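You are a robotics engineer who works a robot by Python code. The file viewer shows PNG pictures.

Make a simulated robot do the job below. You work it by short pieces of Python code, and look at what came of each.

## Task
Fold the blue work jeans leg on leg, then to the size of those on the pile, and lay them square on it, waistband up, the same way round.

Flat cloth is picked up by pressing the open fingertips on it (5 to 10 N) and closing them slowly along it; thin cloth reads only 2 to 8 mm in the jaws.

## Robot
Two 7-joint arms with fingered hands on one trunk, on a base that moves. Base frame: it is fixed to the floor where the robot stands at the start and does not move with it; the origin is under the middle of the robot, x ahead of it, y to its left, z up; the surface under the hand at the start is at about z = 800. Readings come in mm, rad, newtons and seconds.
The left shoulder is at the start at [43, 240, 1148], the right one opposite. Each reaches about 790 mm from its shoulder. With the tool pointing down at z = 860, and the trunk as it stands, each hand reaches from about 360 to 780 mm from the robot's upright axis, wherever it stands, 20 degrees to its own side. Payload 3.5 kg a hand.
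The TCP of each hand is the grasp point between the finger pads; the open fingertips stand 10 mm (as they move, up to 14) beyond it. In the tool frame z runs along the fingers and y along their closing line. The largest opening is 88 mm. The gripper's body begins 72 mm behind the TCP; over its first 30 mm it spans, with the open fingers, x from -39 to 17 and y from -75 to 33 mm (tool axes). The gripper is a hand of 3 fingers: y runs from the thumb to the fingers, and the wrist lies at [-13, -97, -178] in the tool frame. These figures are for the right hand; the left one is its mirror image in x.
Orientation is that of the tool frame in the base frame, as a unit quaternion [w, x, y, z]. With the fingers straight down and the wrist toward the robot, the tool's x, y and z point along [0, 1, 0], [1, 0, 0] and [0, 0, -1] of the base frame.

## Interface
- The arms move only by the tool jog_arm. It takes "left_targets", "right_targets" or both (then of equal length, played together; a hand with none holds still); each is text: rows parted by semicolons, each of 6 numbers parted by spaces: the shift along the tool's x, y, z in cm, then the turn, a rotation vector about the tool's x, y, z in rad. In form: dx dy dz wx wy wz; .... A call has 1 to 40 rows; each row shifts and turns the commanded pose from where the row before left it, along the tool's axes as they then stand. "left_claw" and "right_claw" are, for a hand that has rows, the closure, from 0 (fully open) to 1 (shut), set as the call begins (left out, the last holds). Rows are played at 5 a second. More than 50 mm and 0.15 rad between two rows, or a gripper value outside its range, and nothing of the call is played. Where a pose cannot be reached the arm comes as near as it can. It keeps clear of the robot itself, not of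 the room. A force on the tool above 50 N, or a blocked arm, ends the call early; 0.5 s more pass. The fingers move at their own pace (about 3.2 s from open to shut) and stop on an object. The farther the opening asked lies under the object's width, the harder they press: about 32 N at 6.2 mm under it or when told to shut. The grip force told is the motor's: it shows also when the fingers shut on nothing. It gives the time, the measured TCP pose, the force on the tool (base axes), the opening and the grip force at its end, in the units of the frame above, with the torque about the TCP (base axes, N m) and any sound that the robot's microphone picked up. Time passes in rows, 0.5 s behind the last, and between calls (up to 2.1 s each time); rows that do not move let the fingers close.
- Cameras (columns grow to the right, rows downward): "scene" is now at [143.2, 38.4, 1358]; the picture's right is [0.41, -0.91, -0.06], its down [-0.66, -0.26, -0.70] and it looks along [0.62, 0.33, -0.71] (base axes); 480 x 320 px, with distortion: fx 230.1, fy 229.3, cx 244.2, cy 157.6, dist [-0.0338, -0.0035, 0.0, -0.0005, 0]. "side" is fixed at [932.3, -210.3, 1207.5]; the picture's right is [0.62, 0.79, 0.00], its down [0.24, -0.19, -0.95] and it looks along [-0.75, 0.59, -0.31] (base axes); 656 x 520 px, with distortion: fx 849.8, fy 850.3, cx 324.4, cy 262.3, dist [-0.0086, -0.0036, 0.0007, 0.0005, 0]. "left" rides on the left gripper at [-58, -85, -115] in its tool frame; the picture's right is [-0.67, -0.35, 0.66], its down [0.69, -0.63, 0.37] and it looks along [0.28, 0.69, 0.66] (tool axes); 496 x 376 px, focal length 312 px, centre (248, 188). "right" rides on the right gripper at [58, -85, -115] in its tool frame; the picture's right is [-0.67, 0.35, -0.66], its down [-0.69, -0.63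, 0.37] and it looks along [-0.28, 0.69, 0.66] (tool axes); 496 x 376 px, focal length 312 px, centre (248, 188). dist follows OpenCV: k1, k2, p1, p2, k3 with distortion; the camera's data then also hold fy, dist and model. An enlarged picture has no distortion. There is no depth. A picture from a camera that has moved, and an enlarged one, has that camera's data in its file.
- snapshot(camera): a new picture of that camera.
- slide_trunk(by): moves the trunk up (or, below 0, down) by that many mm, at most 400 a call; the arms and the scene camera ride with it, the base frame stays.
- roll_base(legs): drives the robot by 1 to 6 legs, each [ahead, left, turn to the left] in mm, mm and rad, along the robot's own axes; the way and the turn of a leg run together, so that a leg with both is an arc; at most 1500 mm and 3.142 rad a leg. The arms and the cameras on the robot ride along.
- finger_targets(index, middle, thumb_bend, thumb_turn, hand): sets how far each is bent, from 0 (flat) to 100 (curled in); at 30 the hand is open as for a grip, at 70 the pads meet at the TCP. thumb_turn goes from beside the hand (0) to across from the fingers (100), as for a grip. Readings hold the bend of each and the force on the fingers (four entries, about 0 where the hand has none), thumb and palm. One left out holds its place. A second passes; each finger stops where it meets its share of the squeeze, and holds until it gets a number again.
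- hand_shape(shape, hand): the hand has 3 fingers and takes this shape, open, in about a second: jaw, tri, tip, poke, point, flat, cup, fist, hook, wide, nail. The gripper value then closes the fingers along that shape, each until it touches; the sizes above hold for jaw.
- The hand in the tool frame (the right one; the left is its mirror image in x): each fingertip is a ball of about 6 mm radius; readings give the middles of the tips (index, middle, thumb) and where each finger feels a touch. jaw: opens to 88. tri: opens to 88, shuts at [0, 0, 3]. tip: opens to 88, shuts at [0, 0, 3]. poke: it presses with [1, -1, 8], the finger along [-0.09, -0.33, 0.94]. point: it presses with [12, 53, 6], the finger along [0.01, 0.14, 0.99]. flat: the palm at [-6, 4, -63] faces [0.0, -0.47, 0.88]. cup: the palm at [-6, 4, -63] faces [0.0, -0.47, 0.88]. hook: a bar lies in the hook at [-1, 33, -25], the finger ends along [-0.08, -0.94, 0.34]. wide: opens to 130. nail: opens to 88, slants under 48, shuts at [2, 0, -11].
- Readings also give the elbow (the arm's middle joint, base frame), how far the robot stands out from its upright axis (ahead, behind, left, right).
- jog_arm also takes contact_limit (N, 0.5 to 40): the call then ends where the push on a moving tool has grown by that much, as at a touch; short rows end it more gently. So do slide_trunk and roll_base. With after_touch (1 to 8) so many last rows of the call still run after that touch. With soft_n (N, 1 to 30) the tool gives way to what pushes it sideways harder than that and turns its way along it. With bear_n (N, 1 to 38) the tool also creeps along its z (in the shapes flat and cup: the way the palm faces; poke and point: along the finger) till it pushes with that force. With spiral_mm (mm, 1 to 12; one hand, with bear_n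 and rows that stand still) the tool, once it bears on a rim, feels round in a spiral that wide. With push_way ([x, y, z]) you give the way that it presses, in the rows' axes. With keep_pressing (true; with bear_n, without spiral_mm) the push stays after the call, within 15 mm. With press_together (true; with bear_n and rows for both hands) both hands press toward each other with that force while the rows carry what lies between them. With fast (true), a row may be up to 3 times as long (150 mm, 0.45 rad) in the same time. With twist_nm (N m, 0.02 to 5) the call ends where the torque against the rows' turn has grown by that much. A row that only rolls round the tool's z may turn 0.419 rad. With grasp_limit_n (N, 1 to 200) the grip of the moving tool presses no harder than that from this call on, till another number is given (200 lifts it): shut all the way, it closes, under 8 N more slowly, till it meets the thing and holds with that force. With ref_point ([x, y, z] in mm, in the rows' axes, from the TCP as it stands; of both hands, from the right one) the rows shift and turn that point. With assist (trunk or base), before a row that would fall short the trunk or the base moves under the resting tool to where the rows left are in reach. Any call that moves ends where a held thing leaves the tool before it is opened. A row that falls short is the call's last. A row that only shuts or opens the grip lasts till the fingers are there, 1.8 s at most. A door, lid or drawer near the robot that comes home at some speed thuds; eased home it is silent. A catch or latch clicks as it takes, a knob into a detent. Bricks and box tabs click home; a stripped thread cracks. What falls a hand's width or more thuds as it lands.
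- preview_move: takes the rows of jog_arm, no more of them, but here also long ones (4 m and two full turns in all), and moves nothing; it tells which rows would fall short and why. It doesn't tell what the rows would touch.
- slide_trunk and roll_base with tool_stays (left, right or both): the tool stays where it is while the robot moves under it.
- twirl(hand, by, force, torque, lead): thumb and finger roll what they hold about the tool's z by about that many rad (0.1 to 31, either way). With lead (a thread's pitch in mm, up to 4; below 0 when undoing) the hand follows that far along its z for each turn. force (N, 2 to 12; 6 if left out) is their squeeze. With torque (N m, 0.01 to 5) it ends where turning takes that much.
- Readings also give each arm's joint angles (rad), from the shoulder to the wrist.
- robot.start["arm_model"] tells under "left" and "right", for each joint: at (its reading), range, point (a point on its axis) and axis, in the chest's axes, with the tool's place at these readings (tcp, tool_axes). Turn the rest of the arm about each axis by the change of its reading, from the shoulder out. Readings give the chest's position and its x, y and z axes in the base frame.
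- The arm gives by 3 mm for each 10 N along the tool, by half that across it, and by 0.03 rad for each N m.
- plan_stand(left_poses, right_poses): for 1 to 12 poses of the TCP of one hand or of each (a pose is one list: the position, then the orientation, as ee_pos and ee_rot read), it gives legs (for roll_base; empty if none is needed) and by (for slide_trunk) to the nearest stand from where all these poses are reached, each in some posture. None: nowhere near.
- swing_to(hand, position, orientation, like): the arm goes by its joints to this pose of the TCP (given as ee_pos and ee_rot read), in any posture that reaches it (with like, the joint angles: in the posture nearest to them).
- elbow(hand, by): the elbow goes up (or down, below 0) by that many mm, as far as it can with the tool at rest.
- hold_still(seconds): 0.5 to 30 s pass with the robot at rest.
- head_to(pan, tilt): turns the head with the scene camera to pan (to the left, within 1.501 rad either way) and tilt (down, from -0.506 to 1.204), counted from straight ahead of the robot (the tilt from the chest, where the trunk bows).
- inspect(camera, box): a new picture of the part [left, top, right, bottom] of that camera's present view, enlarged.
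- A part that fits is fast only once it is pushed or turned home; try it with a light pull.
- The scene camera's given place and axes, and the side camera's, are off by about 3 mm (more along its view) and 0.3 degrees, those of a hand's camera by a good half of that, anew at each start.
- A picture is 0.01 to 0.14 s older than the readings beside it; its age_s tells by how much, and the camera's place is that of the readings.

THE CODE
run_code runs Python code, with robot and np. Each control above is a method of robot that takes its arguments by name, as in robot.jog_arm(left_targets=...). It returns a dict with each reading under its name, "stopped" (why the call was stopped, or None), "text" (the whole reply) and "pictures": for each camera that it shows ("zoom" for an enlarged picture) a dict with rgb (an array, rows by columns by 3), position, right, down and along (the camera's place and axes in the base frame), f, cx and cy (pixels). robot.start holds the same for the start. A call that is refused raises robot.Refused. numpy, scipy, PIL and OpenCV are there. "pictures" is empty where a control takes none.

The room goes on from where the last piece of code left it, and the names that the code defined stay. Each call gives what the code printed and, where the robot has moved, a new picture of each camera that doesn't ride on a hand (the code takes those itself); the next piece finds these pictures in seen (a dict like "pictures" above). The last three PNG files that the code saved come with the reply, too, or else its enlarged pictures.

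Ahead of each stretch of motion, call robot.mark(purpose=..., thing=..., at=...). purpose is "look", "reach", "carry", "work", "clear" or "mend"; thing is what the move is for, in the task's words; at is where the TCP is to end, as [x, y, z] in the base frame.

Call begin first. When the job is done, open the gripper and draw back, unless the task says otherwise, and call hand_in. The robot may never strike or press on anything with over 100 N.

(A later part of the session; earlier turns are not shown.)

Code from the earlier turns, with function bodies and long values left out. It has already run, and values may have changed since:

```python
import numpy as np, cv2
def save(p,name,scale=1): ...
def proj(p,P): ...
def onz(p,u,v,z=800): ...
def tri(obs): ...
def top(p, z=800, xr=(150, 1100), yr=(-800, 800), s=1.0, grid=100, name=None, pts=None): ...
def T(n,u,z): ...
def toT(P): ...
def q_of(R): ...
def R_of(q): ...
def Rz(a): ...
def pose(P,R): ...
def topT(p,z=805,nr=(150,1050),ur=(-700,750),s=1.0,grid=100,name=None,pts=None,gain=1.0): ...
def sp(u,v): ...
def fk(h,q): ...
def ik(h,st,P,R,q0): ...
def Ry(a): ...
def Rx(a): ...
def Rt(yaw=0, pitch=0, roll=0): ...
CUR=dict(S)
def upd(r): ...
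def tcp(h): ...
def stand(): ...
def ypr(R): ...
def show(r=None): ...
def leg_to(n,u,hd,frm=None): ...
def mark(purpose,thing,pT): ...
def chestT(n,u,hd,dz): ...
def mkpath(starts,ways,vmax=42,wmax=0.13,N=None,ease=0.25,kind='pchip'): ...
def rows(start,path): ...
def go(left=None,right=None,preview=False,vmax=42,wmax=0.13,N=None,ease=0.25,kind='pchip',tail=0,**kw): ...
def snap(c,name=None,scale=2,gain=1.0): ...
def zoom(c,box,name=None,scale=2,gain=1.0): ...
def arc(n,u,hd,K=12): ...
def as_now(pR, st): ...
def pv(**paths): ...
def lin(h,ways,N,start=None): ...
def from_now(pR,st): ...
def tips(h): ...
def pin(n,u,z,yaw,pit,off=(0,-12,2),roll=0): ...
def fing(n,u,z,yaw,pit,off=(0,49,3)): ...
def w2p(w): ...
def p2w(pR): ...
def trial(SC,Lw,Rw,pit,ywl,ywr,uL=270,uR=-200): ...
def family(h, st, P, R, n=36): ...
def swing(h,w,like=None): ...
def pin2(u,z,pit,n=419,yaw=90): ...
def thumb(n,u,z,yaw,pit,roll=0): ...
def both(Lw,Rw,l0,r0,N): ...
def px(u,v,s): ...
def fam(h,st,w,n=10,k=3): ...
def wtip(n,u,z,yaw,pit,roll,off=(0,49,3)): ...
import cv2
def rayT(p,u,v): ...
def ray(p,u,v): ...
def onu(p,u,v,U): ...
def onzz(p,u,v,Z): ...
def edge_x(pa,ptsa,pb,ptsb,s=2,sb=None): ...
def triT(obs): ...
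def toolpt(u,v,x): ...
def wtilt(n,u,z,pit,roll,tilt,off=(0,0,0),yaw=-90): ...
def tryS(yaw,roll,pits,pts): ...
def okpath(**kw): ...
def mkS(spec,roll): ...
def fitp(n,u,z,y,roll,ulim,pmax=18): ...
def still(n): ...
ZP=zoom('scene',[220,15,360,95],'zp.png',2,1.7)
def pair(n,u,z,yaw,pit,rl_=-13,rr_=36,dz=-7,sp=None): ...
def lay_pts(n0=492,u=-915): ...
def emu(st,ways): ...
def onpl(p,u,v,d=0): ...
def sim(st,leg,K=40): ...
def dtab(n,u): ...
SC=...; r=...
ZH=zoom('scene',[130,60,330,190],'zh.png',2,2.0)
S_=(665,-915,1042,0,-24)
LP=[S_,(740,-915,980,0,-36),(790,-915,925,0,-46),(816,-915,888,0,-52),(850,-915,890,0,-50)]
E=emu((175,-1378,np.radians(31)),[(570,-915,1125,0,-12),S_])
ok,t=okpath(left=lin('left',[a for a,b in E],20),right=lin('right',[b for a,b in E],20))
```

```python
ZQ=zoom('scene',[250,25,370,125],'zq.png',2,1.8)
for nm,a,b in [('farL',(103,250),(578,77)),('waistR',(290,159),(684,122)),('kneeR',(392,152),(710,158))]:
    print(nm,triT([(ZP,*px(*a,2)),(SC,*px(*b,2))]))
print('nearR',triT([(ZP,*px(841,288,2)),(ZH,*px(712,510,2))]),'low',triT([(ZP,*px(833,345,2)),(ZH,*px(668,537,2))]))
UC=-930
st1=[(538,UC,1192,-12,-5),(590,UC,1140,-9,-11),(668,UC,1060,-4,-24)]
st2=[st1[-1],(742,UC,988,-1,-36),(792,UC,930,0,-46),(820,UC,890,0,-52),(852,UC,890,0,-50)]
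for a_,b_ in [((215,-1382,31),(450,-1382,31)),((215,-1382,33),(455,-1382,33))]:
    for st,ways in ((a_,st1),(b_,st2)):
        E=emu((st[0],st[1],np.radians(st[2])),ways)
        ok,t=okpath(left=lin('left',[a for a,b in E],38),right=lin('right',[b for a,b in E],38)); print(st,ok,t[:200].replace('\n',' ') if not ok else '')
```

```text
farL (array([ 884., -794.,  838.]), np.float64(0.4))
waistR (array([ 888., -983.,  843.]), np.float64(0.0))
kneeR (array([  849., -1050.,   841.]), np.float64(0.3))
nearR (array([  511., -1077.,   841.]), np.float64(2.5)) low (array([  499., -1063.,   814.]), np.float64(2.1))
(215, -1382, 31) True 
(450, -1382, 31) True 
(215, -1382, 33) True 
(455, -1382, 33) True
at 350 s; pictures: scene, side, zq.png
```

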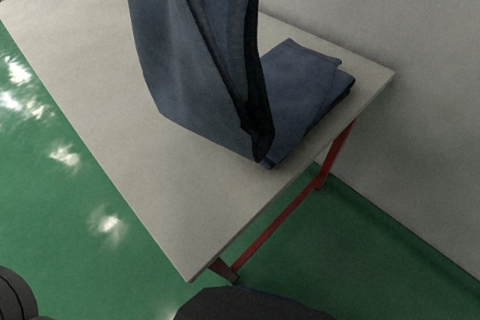

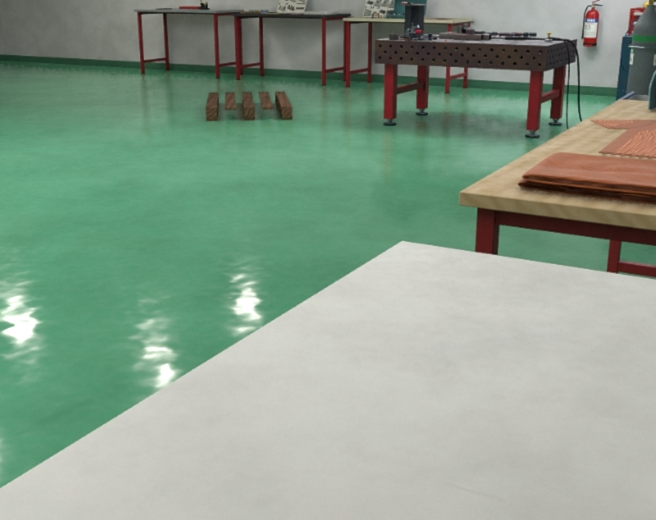

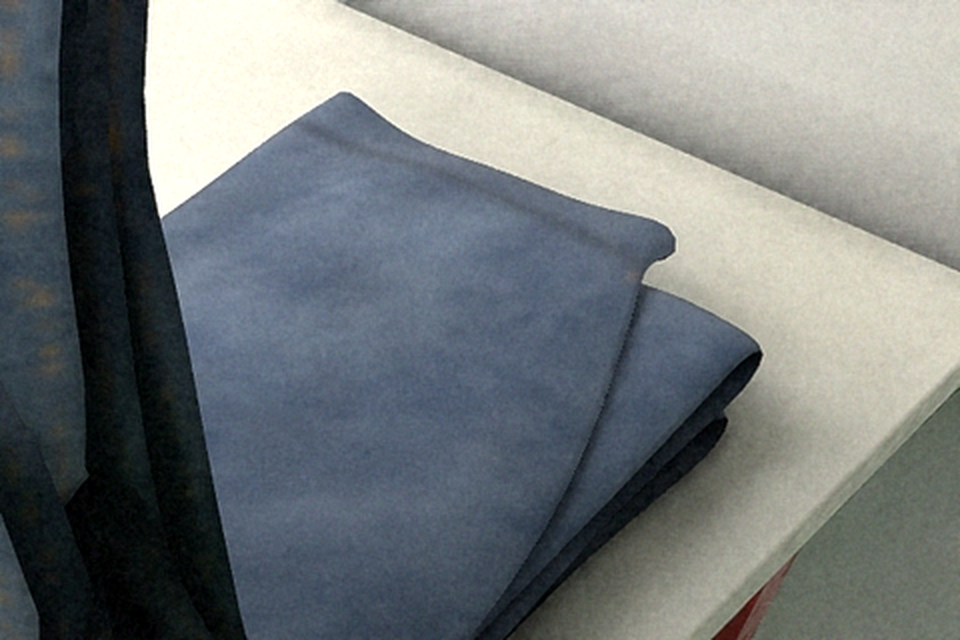

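```python
sa=(160,-1382,np.radians(32)); sb=(215,-1383,np.radians(32))
la=leg_to(*sa); lb=leg_to(*sb,frm=sa); print(np.round(la,2),np.round(lb,2))
mark('carry','blue work jeans',(538,-932,1185))
r=robot.roll_base(legs=[[float(x) for x in la],[float(x) for x in lb]]); show(r)
if r['stopped'] is None:
    a,b=pair(536,-933,1186,-12,-5)
    r=go(left=[a],right=[b],preview=True,N=7)
    if 'every row' in r['text']:
        r=go(left=[a],right=[b],N=7,tail=3)
SC=snap('scene','sc.png',2,1.6); ZH=zoom('scene',[130,60,330,190],'zh.png',2,2.0)
```

```text
[-1.700e+01 -4.118e+01  1.000e-02] [ 46.11 -29.99   0.  ]
stopped: None  t 351.8
   ['stops so far: 1']
stand 214 -1381 32.0 chest z 1073.1
left [ 532.5 -927.9 1202.8] ypr [ -0.9  -5.2 -12.9] F [ 0.2 -1.3 -3.5] w 0.0 gf 31.7 ff [0.0, 0.0, 0.0, 0.0, 0.0, 0.0] elb [ 222. -855. 1207.] q [ 2.01  1.34 -0.94  1.48  2.65 -1.98  0.97]
right [ 530.2 -999.4 1194.8] ypr [-1.6 -5.  36.1] F [ 1.6  1.8 -4.6] w 0.0 gf 32.1 ff [0.1, 0.0, 0.1, 0.1, 0.0, 0.1] elb [  563. -1373.  1316.] q [ 2.62  0.49 -1.44  1.46 -2.09  1.77 -1.28]
rows 7
every row is in reach
left fingertips at the last pose, as now bent (base frame): [[853.0, -623.0, 1186.0], [853.0, -608.0, 1181.0], [834.0, -615.0, 1187.0]]
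right fingertips at the last pose, as now bent (base frame): [[863.0, -682.0, 1182.0], [861.0, -694.0, 1174.0], [844.0, -684.0, 1185.0]]
rows 7
stopped: None  t 355.0
   ["left joints allow a turn about the tool's z of: [0.175, -1.396]", "right joints allow a turn about the tool's z of: [0.349, -1.92]", 'stops so far: 1']
stand 214 -1381 32.0 chest z 1073.2
left [ 543.2 -898.1 1189.4] ypr [-11.8  -5.2 -13.1] F [ 0.5 -0.1 -2.8] w 0.0 gf 32.7 ff [0.0, 0.0, 0.0, 0.1, 0.0, 0.0] elb [ 245. -855. 1195.] q [ 1.95  1.26 -0.91  1.3   2.72 -2.06  0.72]
right [ 527.2 -967.2 1181.6] ypr [-11.8  -5.   35.8] F [-0.3 -0.5 -3.3] w 0.0 gf 31.8 ff [0.1, 0.0, 0.1, 0.0, 0.0, 0.0] elb [  524. -1333.  1307.] q [ 2.66  0.3  -1.52  1.23 -2.1   1.85 -1.25]
at 356 s; pictures: scene, side, sc.png, zh.png
```

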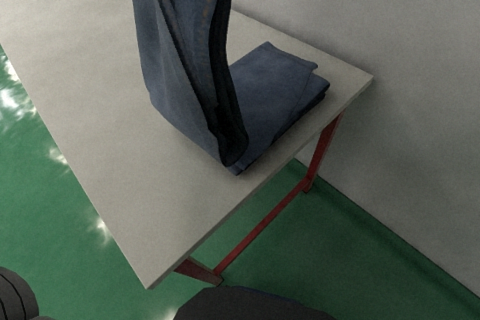

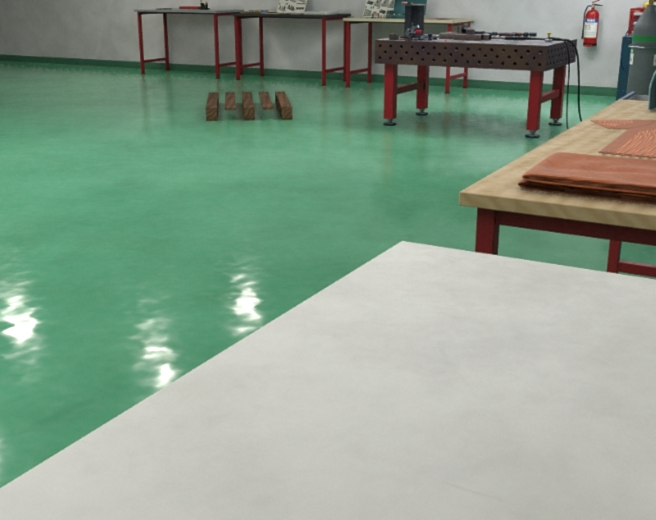

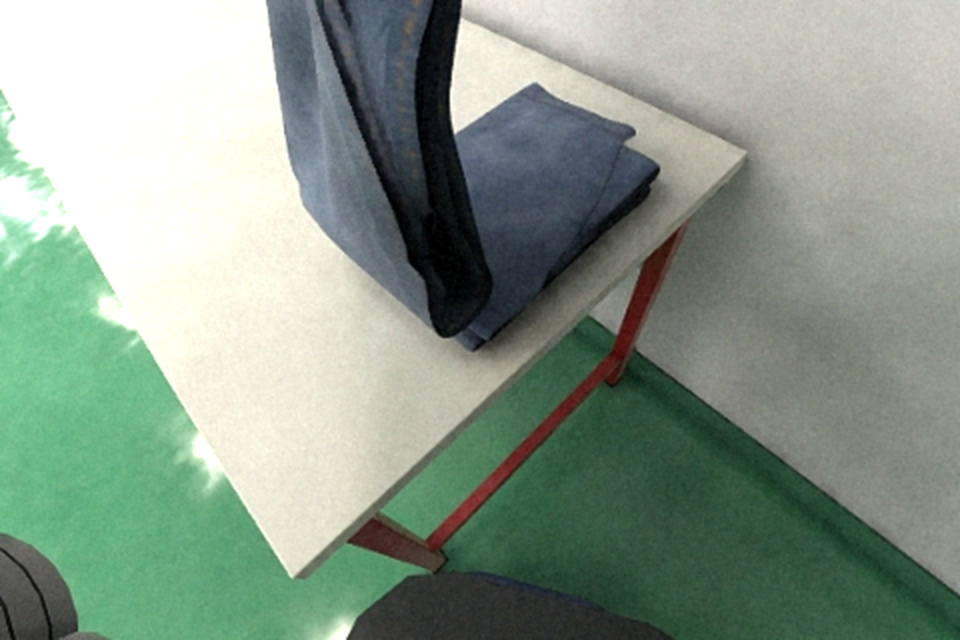

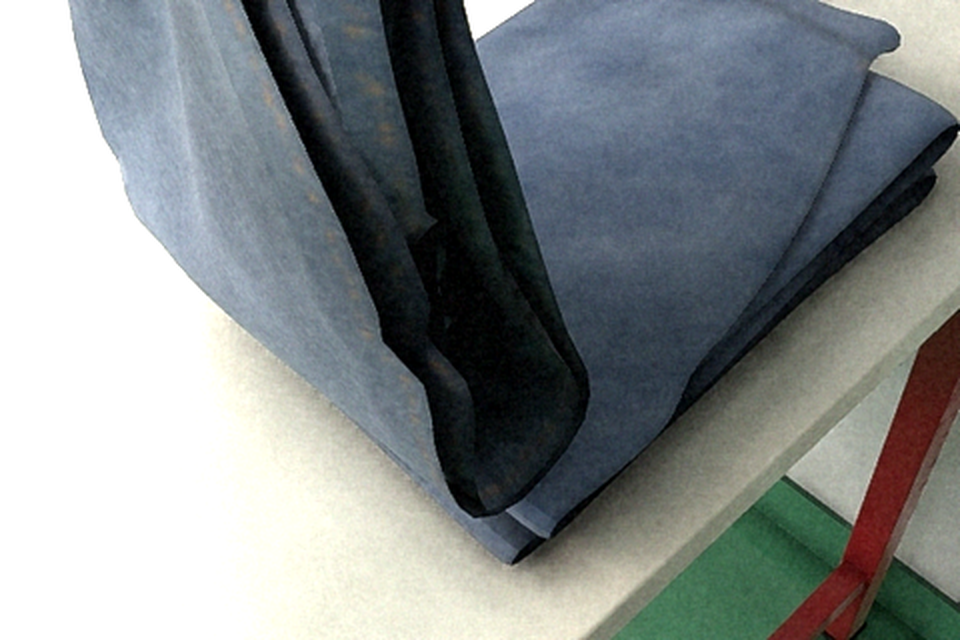

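```python
for zz in (855,863,870):
    print(zz,'right tip',np.round(onzz(ZH,*px(478,517,2),zz)[:2]),'left',np.round(onzz(ZH,*px(137,213,2),zz)[:2]),'mid',np.round(onzz(ZH,*px(250,335,2),zz)[:2]))
print('pile nearR',np.round(onzz(ZH,*px(545,537,2),841)),'low',np.round(onzz(ZH,*px(514,563,2),812)))
ZH2=zoom('scene',[130,60,330,190],'zh.png',2,2.8)
PL=snap('left','l.png',2,1.6)
```

```text
855 right tip [  490. -1054.] left [ 488. -785.] mid [ 481. -898.]
863 right tip [  487. -1058.] left [ 486. -794.] mid [ 478. -905.]
870 right tip [  485. -1062.] left [ 483. -802.] mid [ 476. -912.]
pile nearR [  508. -1076.   841.] low [  498. -1063.   812.]
at 358 s; pictures: zh.png, l.png
```

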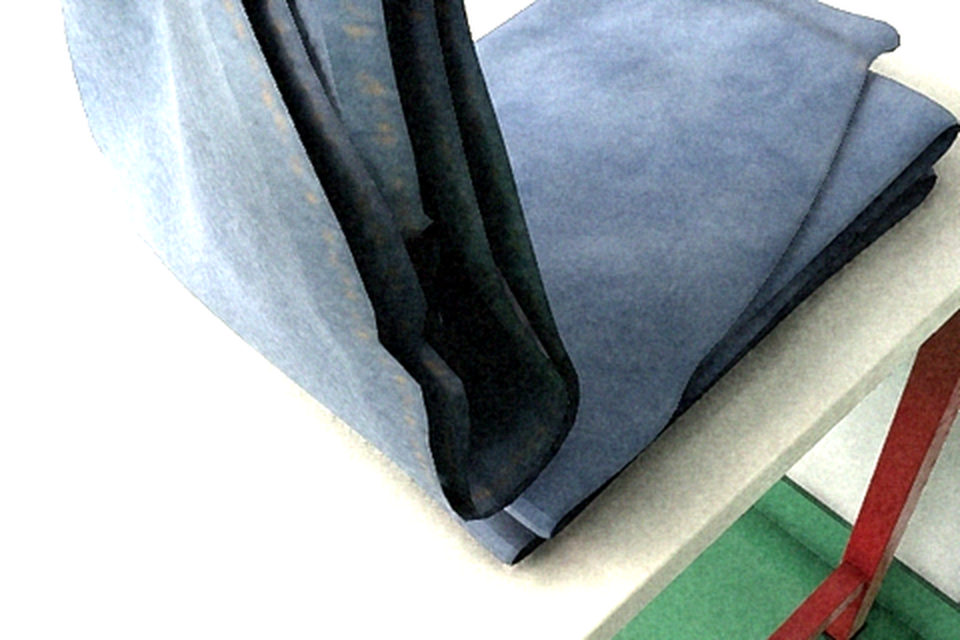

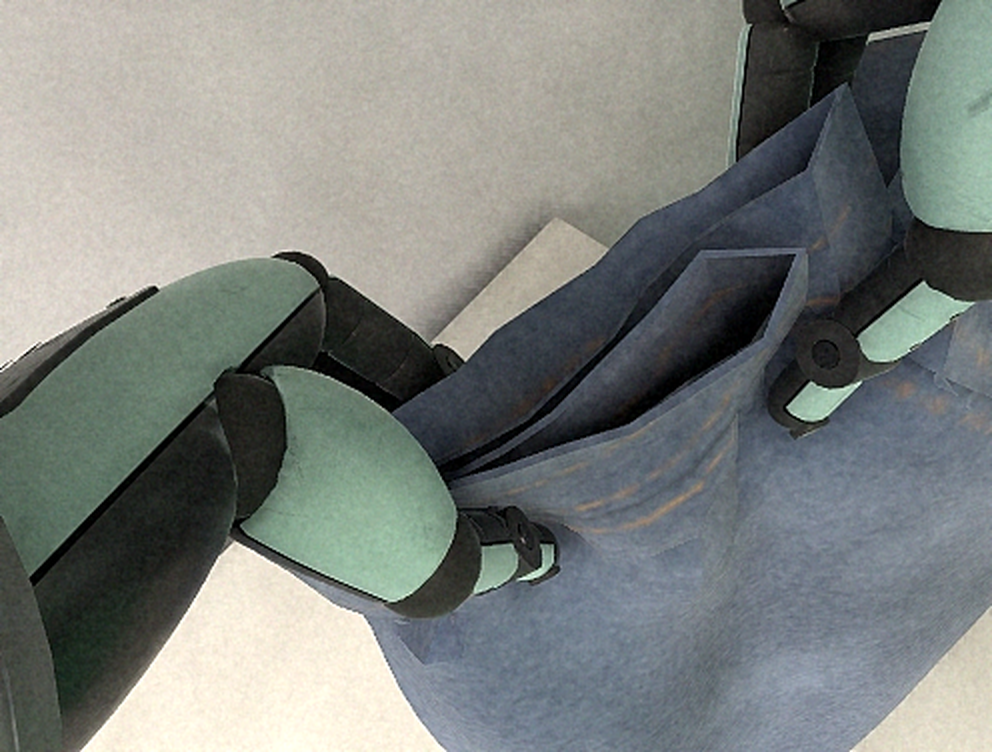

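```python
st1=[(558,-943,1177,-12,-5),(570,-944,1160,-11,-6),(615,-942,1114,-8,-13),(677,-938,1046,-4,-24)]
E=[pair(*w) for w in st1]
r=go(left=[a for a,b in E],right=[b for a,b in E],preview=True,N=20); print(r['text'][:300])
E2=emu((455,-1382,np.radians(32)),[st1[-1],(747,-933,972,-1,-36),(797,-929,915,0,-46),(826,-927,868,0,-52),(856,-927,872,0,-50)])
ok,t=okpath(left=lin('left',[a for a,b in E2],38),right=lin('right',[b for a,b in E2],38)); print('stage 2',ok,t[:260])
if 'every row' in r['text']:
    mark('carry','blue work jeans',(826,-927,868))
    r=go(left=[a for a,b in E],right=[b for a,b in E],N=20)
    SC=snap('scene','sc.png',2,1.6); ZH=zoom('scene',[130,60,330,190],'zh.png',2,2.0)
```

```text
rows 20
every row is in reach
left fingertips at the last pose, as now bent (base frame): [[982.0, -573.0, 1045.0], [978.0, -559.0, 1039.0], [963.0, -567.0, 1052.0]]
right fingertips at the last pose, as now bent (base frame): [[1000.0, -630.0, 1042.0], [997.0, -644.0, 1036.0], [982.0, -635.0, 1051.0]]
every row is in reach
left fingertips at the last pose, as now bent (base frame): [[982.0, -573.0, 1045.0], [978.0, -559.0, 1039.0], [963.0, -567.0, 1052.0]]
right fingertips at the last pose, as now bent (base frame): [[1000.0, -630.0, 1042.0], [997.0, -644.0, 1036.0], [982.0, -635.0, 1051.0]]
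stage 2 True every row is in reach

rows 20
stopped: None  t 363.2
   ["left joints allow a turn about the tool's z of: [0.175, -1.047]", "right joints allow a turn about the tool's z of: [0.873, -2.967]", 'stops so far: 1']
stand 214 -1381 32.0 chest z 1073.1
left [ 680.4 -901.8 1049.6] ypr [ -4.  -23.6 -12.8] F [ 0.6 -1.3 -2.9] w 0.0 gf 32.1 ff [0.0, 0.0, 0.0, 0.1, 0.1, 0.0] elb [ 398. -934. 1160.] q [ 1.95  0.68 -1.09  0.61  2.45 -2.1   0.62]
right [ 673.1 -973.8 1043.6] ypr [ -4.  -23.9  36.2] F [ 0.5  0.7 -0.9] w 0.0 gf 32.3 ff [0.1, 0.0, 0.0, 0.0, 0.0, 0.1] elb [  664. -1375.  1200.] q [ 2.14  0.57 -1.44  1.36 -2.05  1.41 -1.26]
at 364 s; pictures: scene, side, sc.png, zh.png
```

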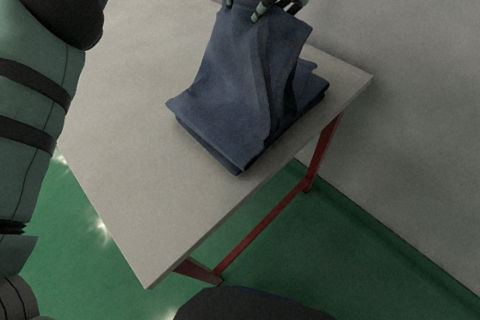

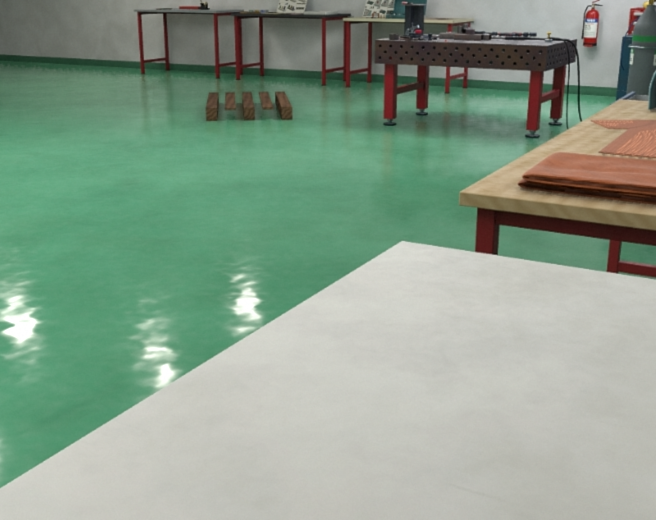

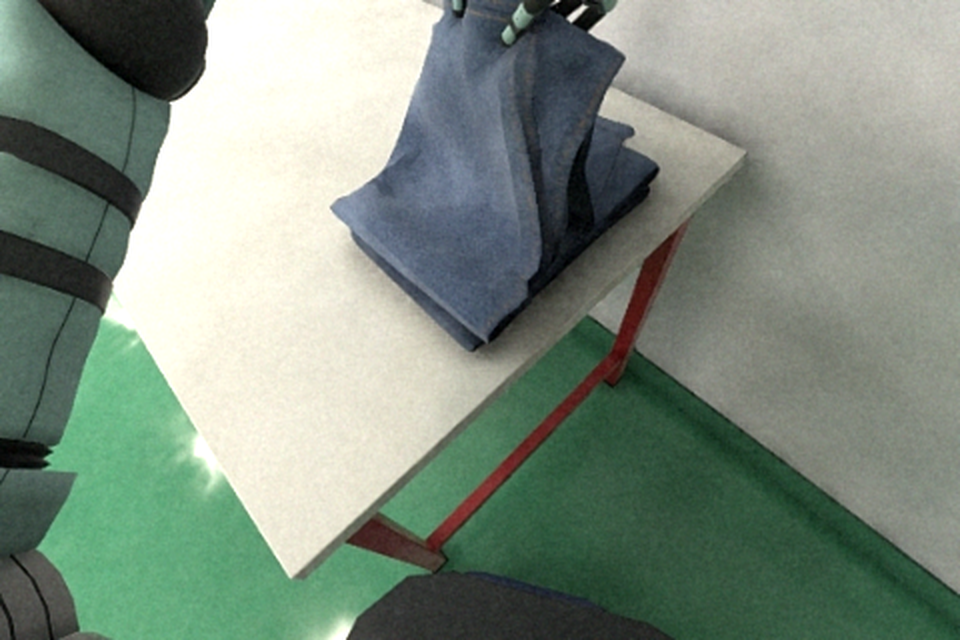

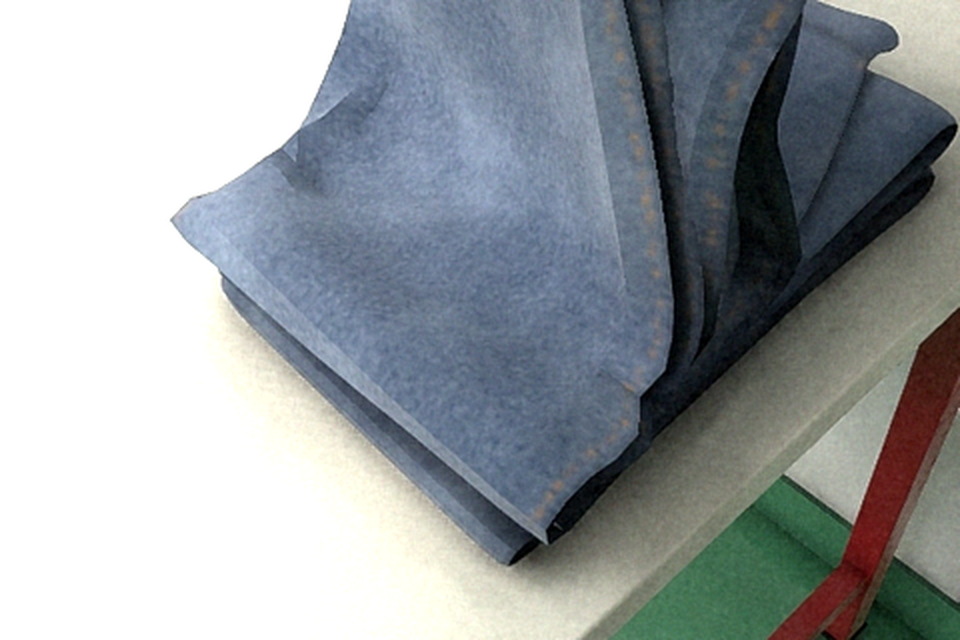

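```python
ZH1=ZH; SC1=SC
for zz in (848,856,864):
    print(zz,'right',np.round(onzz(ZH,*px(547,543,2),zz)[:2]),'left',np.round(onzz(ZH,*px(172,218,2),zz)[:2]))
print('pile low L',np.round(onzz(ZH,*px(222,285,2),812)),'low R',np.round(onzz(ZH,*px(512,565,2),812)))
l=leg_to(455,-1383,np.radians(32)); print(np.round(l,2))
# check an intermediate stand
E2=emu((335,-1382,np.radians(32)),[st1[-1]]); ok,t=okpath(left=lin('left',[E2[0][0]],8),right=lin('right',[E2[0][1]],8)); print(ok)
if ok:
    r=robot.roll_base(legs=[[float(x) for x in l]],tool_stays='both'); show(r)
    SC=snap('scene','sc.png',2,1.6)
```

```text
848 right [  505. -1082.] left [ 503. -794.]
856 right [  503. -1086.] left [ 500. -804.]
864 right [  500. -1089.] left [ 497. -813.]
pile low L [ 504. -819.  812.] low R [  498. -1063.   812.]
[ 203.1  -129.59    0.  ]
True
stopped: None  t 369.1
   ['stops so far: 1']
stand 456 -1382 32.0 chest z 1073.0
left [ 675.7 -900.6 1048.9] ypr [ -3.8 -23.7 -12.7] F [ 0.  -1.5 -1. ] w 0.0 gf 32.2 ff [0.1, 0.0, 0.1, 0.1, 0.0, 0.0] elb [ 383. -840. 1161.] q [ 1.66  1.6  -0.97  1.84  2.69 -1.93  0.84]
right [ 669.7 -972.  1043.4] ypr [ -3.9 -23.8  36.2] F [ 1.  -0.4 -3.1] w 0.0 gf 32.0 ff [0.2, 0.1, 0.1, 0.0, 0.0, 0.1] elb [  813. -1306.  1239.] q [ 2.37  0.26 -1.37  1.6  -2.14  1.63 -0.75]
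at 369 s; pictures: scene, side, sc.png
```

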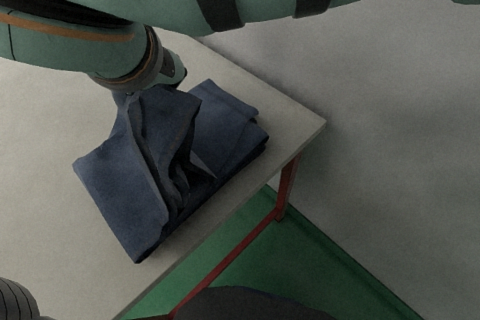

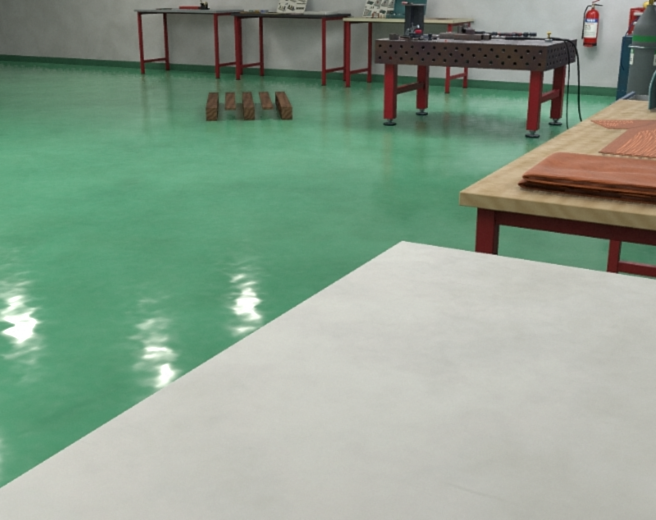

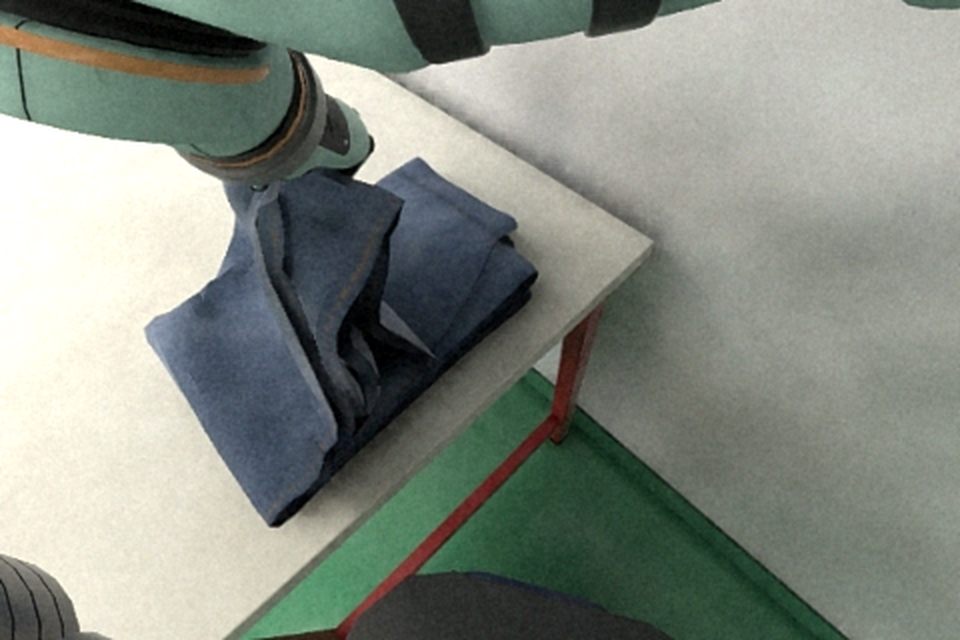

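```python
ZH=zoom('scene',[60,70,290,280],'zh.png',2.2,2.4)
print('left corner',triT([(ZH1,*px(172,218,2)),(SC,*px(145,328,2))]))
print('right corner',triT([(ZH1,*px(547,543,2)),(SC,*px(272,522,2))]))
print('pile farL',np.round(onzz(SC,*px(419,157,2),838)),'waistR',np.round(onzz(SC,*px(517,222,2),843)),'kneeR',np.round(onzz(SC,*px(537,272,2),841)),'table corner',np.round(onzz(SC,*px(654,242,2),800)))
print('wall',np.round(onzz(SC,*px(580,422,2),0)),np.round(onzz(SC,*px(810,637,2),0)))
```

```text
left corner (array([ 494., -824.,  873.]), np.float64(0.3))
right corner (array([  498., -1089.,   871.]), np.float64(2.7))
pile farL [ 883. -793.  838.] waistR [ 884. -984.  843.] kneeR [  846. -1052.   841.] table corner [ 1009. -1107.   800.]
wall [ 1032. -1079.     0.] [ 1011. -1772.     0.]
at 369 s; pictures: zh.png
```

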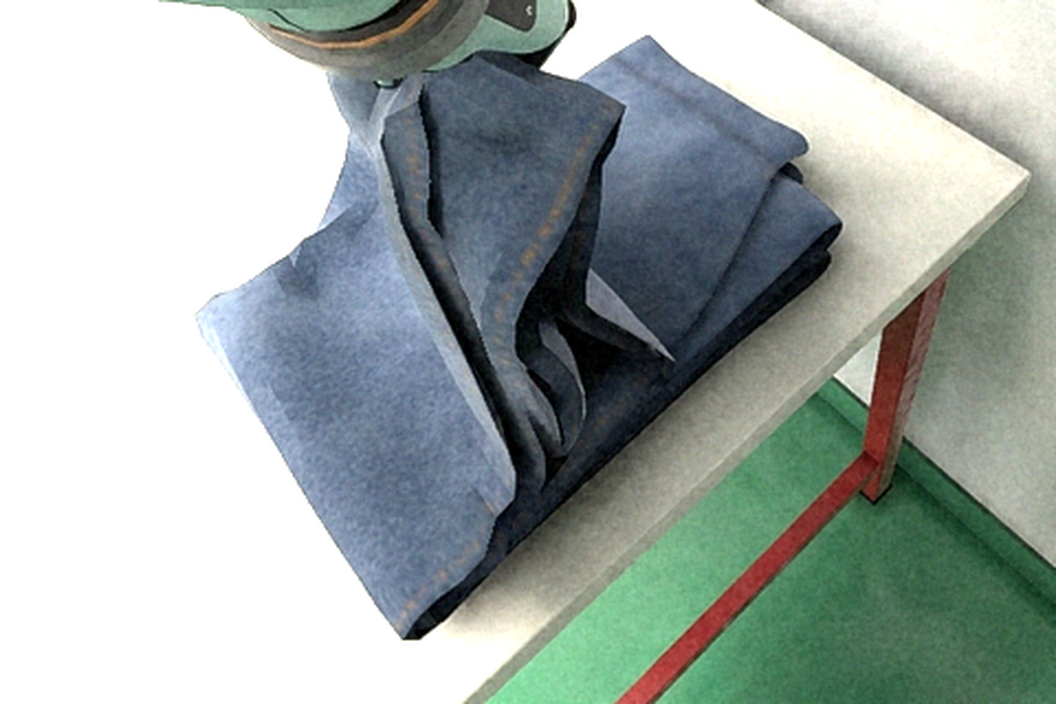

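```python
E=[pair(755,-934,990,-1,-36),pair(805,-930,930,0,-46,dz=-5),pair(826,-927,880,1,-52,dz=-3)]
# keep the deeper right grip 7 mm nearer at the end
E[-1]=((829,-891,880,1,-52,-13),(823,-963,880,1,-52,36))
r=go(left=[a for a,b in E],right=[b for a,b in E],preview=True,N=18); print(r['text'][:200])
if 'every row' in r['text']:
    r=go(left=[a for a,b in E],right=[b for a,b in E],N=18)
    print(CUR['stands out'])
    SC=snap('scene','sc.png',2,1.6); ZH=zoom('scene',[60,60,290,280],'zh.png',2.2,2.2); PL=snap('left','l.png',2,1.6)
```

```text
rows 18
every row is in reach
left fingertips at the last pose, as now bent (base frame): [[1113.0, -505.0, 875.0], [1106.0, -492.0, 869.0], [1099.0, -499.0, 888.0]]
right fingertips at the last pose, as now bent (base frame): [[1130.0, -563.0, 878.0], [1127.0, -577.0, 875.0], [1119.0, -567.0, 894.0]]
every row is in reach
left fingertips at the last pose, as now bent (base frame): [[1113.0, -505.0, 875.0], [1106.0, -492.0, 869.0], [1099.0, -499.0, 888.0]]
right fingertips at the last pose, as now 
rows 18
stopped: None  t 373.1
   ["left joints allow a turn about the tool's z of: [0.349, -1.222]", "right joints allow a turn about the tool's z of: [1.047, -2.793]", 'stops so far: 1']
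stand 456 -1382 32.0 chest z 1073.1
left [ 829.8 -892.1  881.2] ypr [  0.8 -52.2 -13.2] F [-2.1 -2.5  4.4] w 0.0 gf 31.7 ff [0.0, 0.0, 0.0, 0.0, 0.2, 0.1] elb [ 622. -906. 1079.] q [ 1.68  0.71 -1.32  0.79  2.57 -2.24  0.86]
right [ 822.8 -963.5  881.1] ypr [  1.4 -52.   36.4] F [ 1.2 -0.7  3.3] w 0.0 gf 31.7 ff [0.0, 0.1, 0.0, 0.0, 0.0, 0.0] elb [  920. -1362.  1064.] q [ 1.72  0.44 -1.33  1.38 -1.92  1.16 -1.18]
[730.0, 260.0, 380.0, 310.0]
at 373 s; pictures: scene, side, sc.png, zh.png, l.png
```

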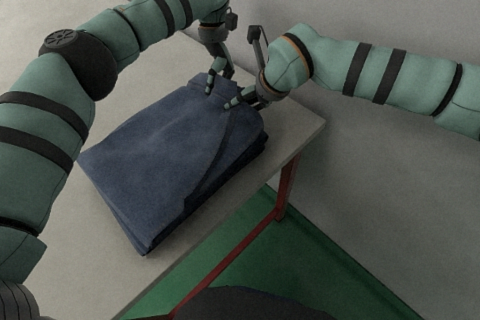

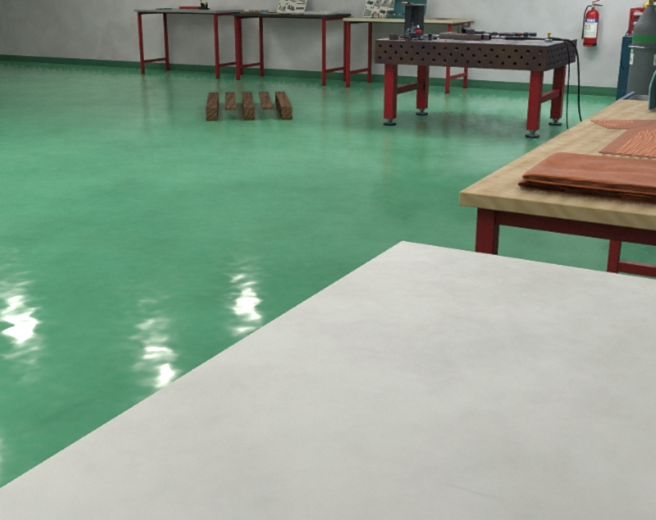

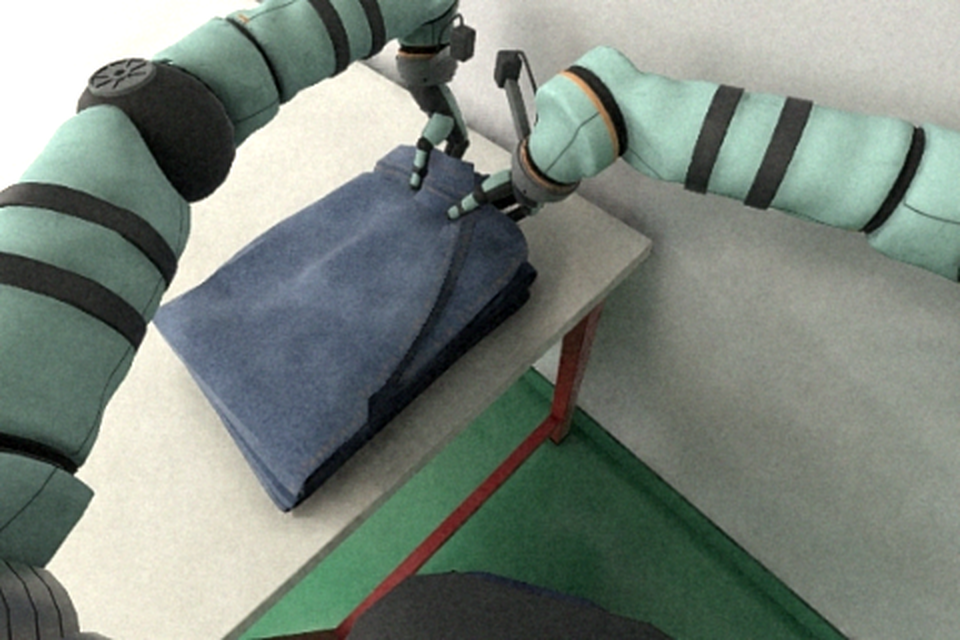

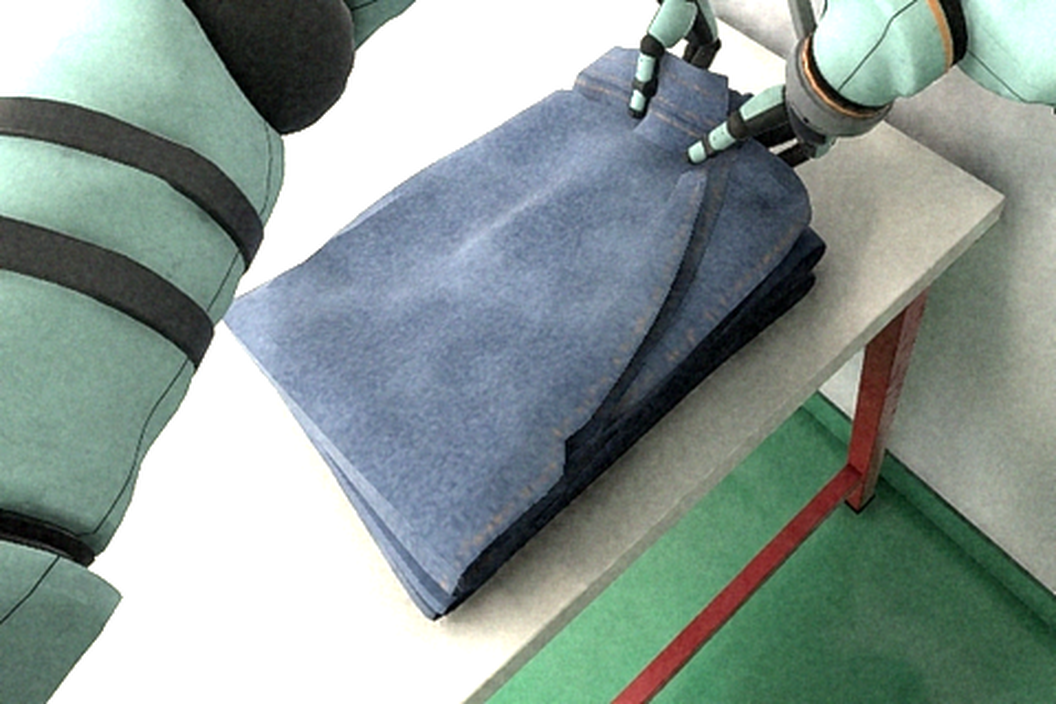

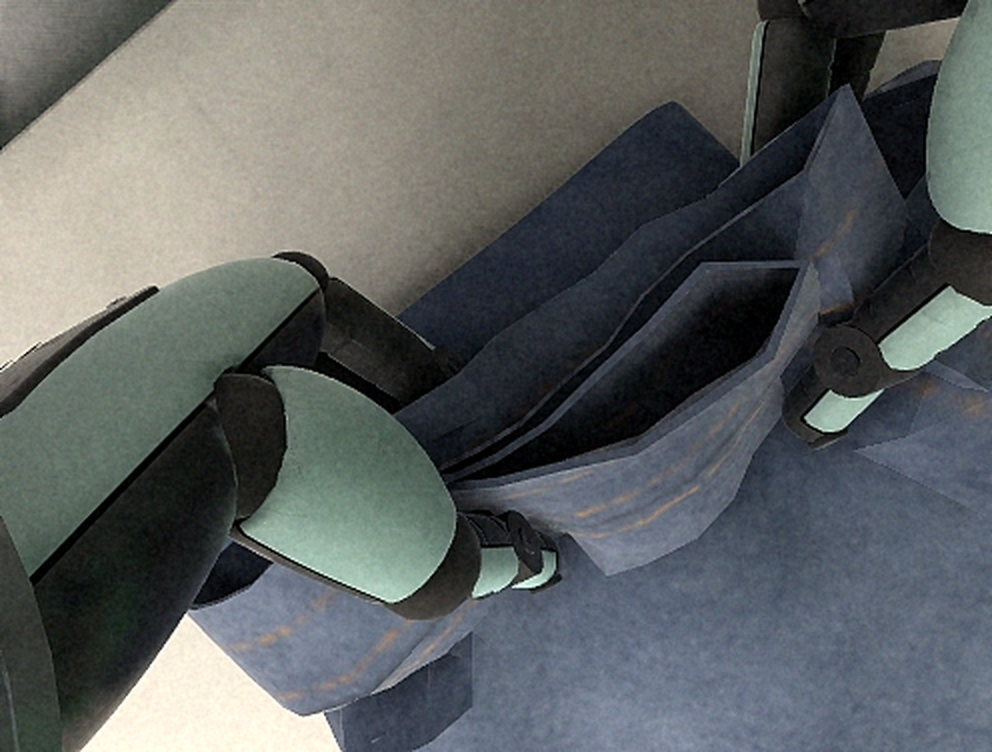

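```python
pile_pts=[(884,-794,838),(888,-983,843),(848,-1051,841),(510,-1077,841),(507,-838,840),(609,-803,840)]
for nm,(a,b) in dict(foldR=(455,598),foldL=(222,320),kneeR=(810,200),waistL=(614,48),waistLlow=(575,88),leftmid=(400,180)).items():
    print(nm,[np.round(onzz(ZH,*px(a,b,2.2),zz)[:2]) for zz in (860,870,880,895)])
print('pile corners now: lowR',np.round(onzz(ZH,*px(436,620,2.2),812)),'kneeR',np.round(onzz(ZH,*px(826,245,2.2),841)))
print('waistL tri',triT([(ZH,*px(614,48,2.2)),(PL,*px(188,608,2))]),triT([(ZH,*px(575,85,2.2)),(PL,*px(303,715,2))]))
print('top corner',triT([(ZH,*px(727,77,2.2)),(PL,*px(808,262,2))]))
print('pile waistR from left cam',np.round(onzz(PL,*px(672,100,2),843)))
def outl(p,pts,s,name,gain=2.0):
    im=np.clip(cv2.resize(p['rgb'],None,fx=s,fy=s,interpolation=cv2.INTER_CUBIC).astype(float)*gain,0,255).astype(np.uint8).copy()
    q=[]
    for P_ in pts:
        d=T(*P_)-np.array(p['position']); z_=d@np.array(p['along'])
        q.append(((p['f']*(d@np.array(p['right']))/z_+p['cx']+0.5)*s,(p['f']*(d@np.array(p['down']))/z_+p['cy']+0.5)*s))
    cv2.polylines(im,[np.round(q).astype(np.int32)],True,(255,255,0),1)
    from PIL import Image; Image.fromarray(im).save(name)
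outl(ZH,[(n,u,868) for n,u,z in pile_pts],2.2,'ov.png')
```

```text
foldR [array([  522., -1082.]), array([  524., -1087.]), array([  526., -1091.]), array([  530., -1098.])]
foldL [array([ 500., -806.]), array([ 503., -817.]), array([ 505., -829.]), array([ 509., -846.])]
kneeR [array([  858., -1027.]), array([  852., -1033.]), array([  845., -1039.]), array([  836., -1048.])]
waistL [array([ 867., -781.]), array([ 860., -793.]), array([ 854., -805.]), array([ 844., -823.])]
waistLlow [array([ 812., -797.]), array([ 807., -809.]), array([ 802., -821.]), array([ 794., -838.])]
leftmid [array([ 654., -780.]), array([ 653., -792.]), array([ 651., -805.]), array([ 650., -823.])]
pile corners now: lowR [  497. -1063.   812.] kneeR [  847. -1054.   841.]
waistL tri (array([ 856., -802.,  877.]), np.float64(0.5)) (array([ 810., -801.,  868.]), np.float64(2.4))
top corner (array([ 853., -955.,  935.]), np.float64(6.0))
pile waistR from left cam [ 888. -983.  843.]
at 373 s; pictures: ov.png
```

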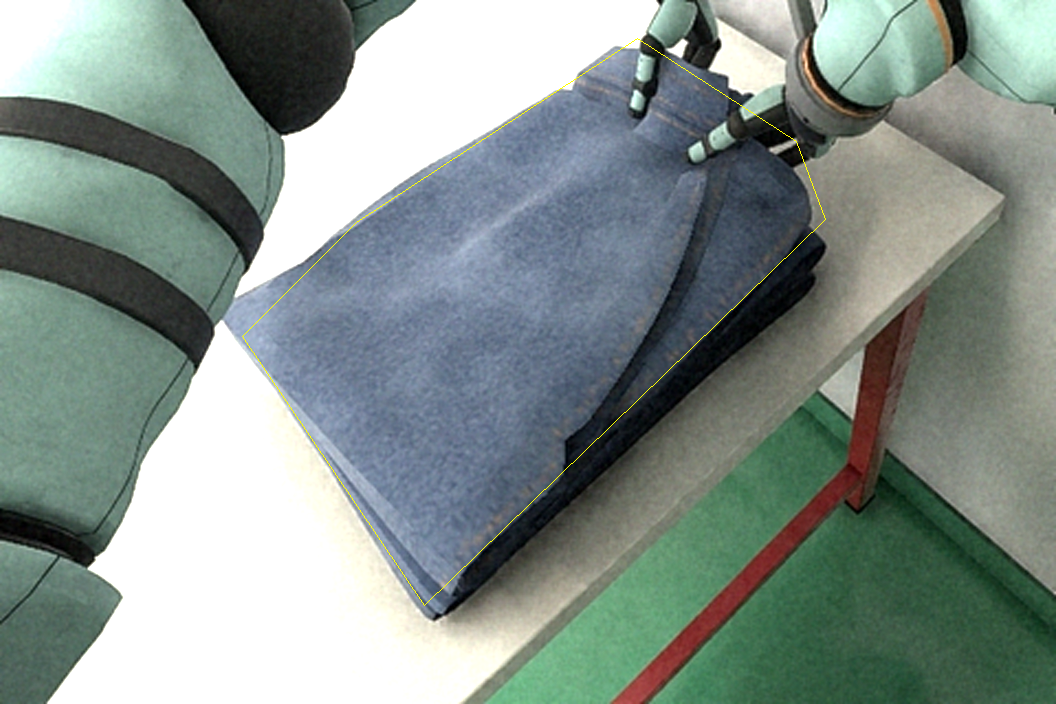

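```python
a=(838,-899,873,-5,-52,-13); b=(823,-969,873,-5,-52,36)
r=go(left=[a],right=[b],preview=True,N=5); print(r['text'][:120])
if 'every row' in r['text']:
    r=go(left=[a],right=[b],N=5)
    ZH=zoom('scene',[60,60,290,280],'zh.png',2.2,2.2); outl(ZH,[(n,u,868) for n,u,z in pile_pts],2.2,'ov.png')
    for nm,(a_,b_) in dict(foldR=(455,598)).items(): pass
    relL=[(860,-899,872,-3,-49,-13),(880,-899,870,-1,-42,-13),(898,-899,869,0,-35,-13),(903,-899,890,0,-28,-13),(885,-890,960,0,-20,-13)]
    relR=[(847,-969,872,-3,-49,36),(870,-970,870,-1,-42,36),(892,-971,869,0,-35,36),(898,-973,890,0,-28,35),(880,-995,960,0,-20,32)]
    ok,t=okpath(left=lin('left',relL,20),right=lin('right',relR,20)); print(t[:300])
    for w in relL:
        P,R=w2p(w); print('L wrist',np.round(P+R@np.array([13,-97,-178])),'knuckle',np.round(P+R@np.array([0,33,-102])))
    st_=stand()
    for w in relR[1:4]: fam('right',(st_[0],st_[1],st_[2],0),w,k=1)
```

```text
rows 5
every row is in reach
left fingertips at the last pose, as now bent (base frame): [[1123.0, -508.0, 869.0], [1117.0, -495.0, 862.0], [1107.0, -502.0, 881.0]]
right fingertips at the last pose, as now bent (base frame): [[1133.0, -568.0, 870.0], [1129.0, -582.0, 868.0], [1122.0, -570.0, 886.0]]
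every row is in reach
left fingertips at the last pose, as now bent (base frame): [[1123.0, -508.0, 869.0], [1117.0, -49
rows 5
stopped: None  t 374.8
   ["left joints allow a turn about the tool's z of: [0.349, -1.047]", "right joints allow a turn about the tool's z of: [1.222, -3.142]", 'stops so far: 1']
stand 456 -1382 32.0 chest z 1073.1
left [ 837.5 -898.   873.4] ypr [ -5.  -52.2 -13. ] F [-5.5 -0.4  4.7] w 0.0 gf 31.8 ff [0.1, 3.0, 0.0, 0.0, 0.1, 0.0] elb [ 635. -919. 1073.] q [ 1.68  0.65 -1.31  0.74  2.53 -2.26  0.77]
right [ 823.5 -969.2  873.9] ypr [ -4.9 -52.3  35.9] F [2.8 1.  5.2] w 0.0 gf 32.2 ff [0.0, 0.0, 0.0, 0.0, 0.1, 0.1] elb [  924. -1369.  1063.] q [ 1.71  0.46 -1.35  1.45 -2.    1.14 -0.99]
every row is in reach

L wrist [ 928. -850. 1057.] knuckle [ 958. -881.  912.]
L wrist [ 923. -847. 1062.] knuckle [ 971. -878.  922.]
L wrist [ 916. -846. 1064.] knuckle [ 982. -876.  931.]
L wrist [ 897. -846. 1086.] knuckle [ 979. -876.  962.]
L wrist [ 852. -837. 1153.] knuckle [ 950. -867. 1042.]
right [ 870 -970  870   -1  -42   36]
    [ 1.63  0.32 -1.62  1.1  -1.8   0.87 -1.23] 0.72 [  882. -1357.  1130.]
right [ 892 -971  869    0  -35   36]
    [ 1.66  0.32 -1.67  1.09 -1.88  0.85 -1.21] 0.72 [  881. -1355.  1137.]
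right [ 898 -973  890    0  -28   35]
    [ 1.75  0.33 -1.73  1.17 -1.99  0.88 -1.1 ] 0.74 [  881. -1353.  1163.]
at 375 s; pictures: scene, side, zh.png, ov.png
```

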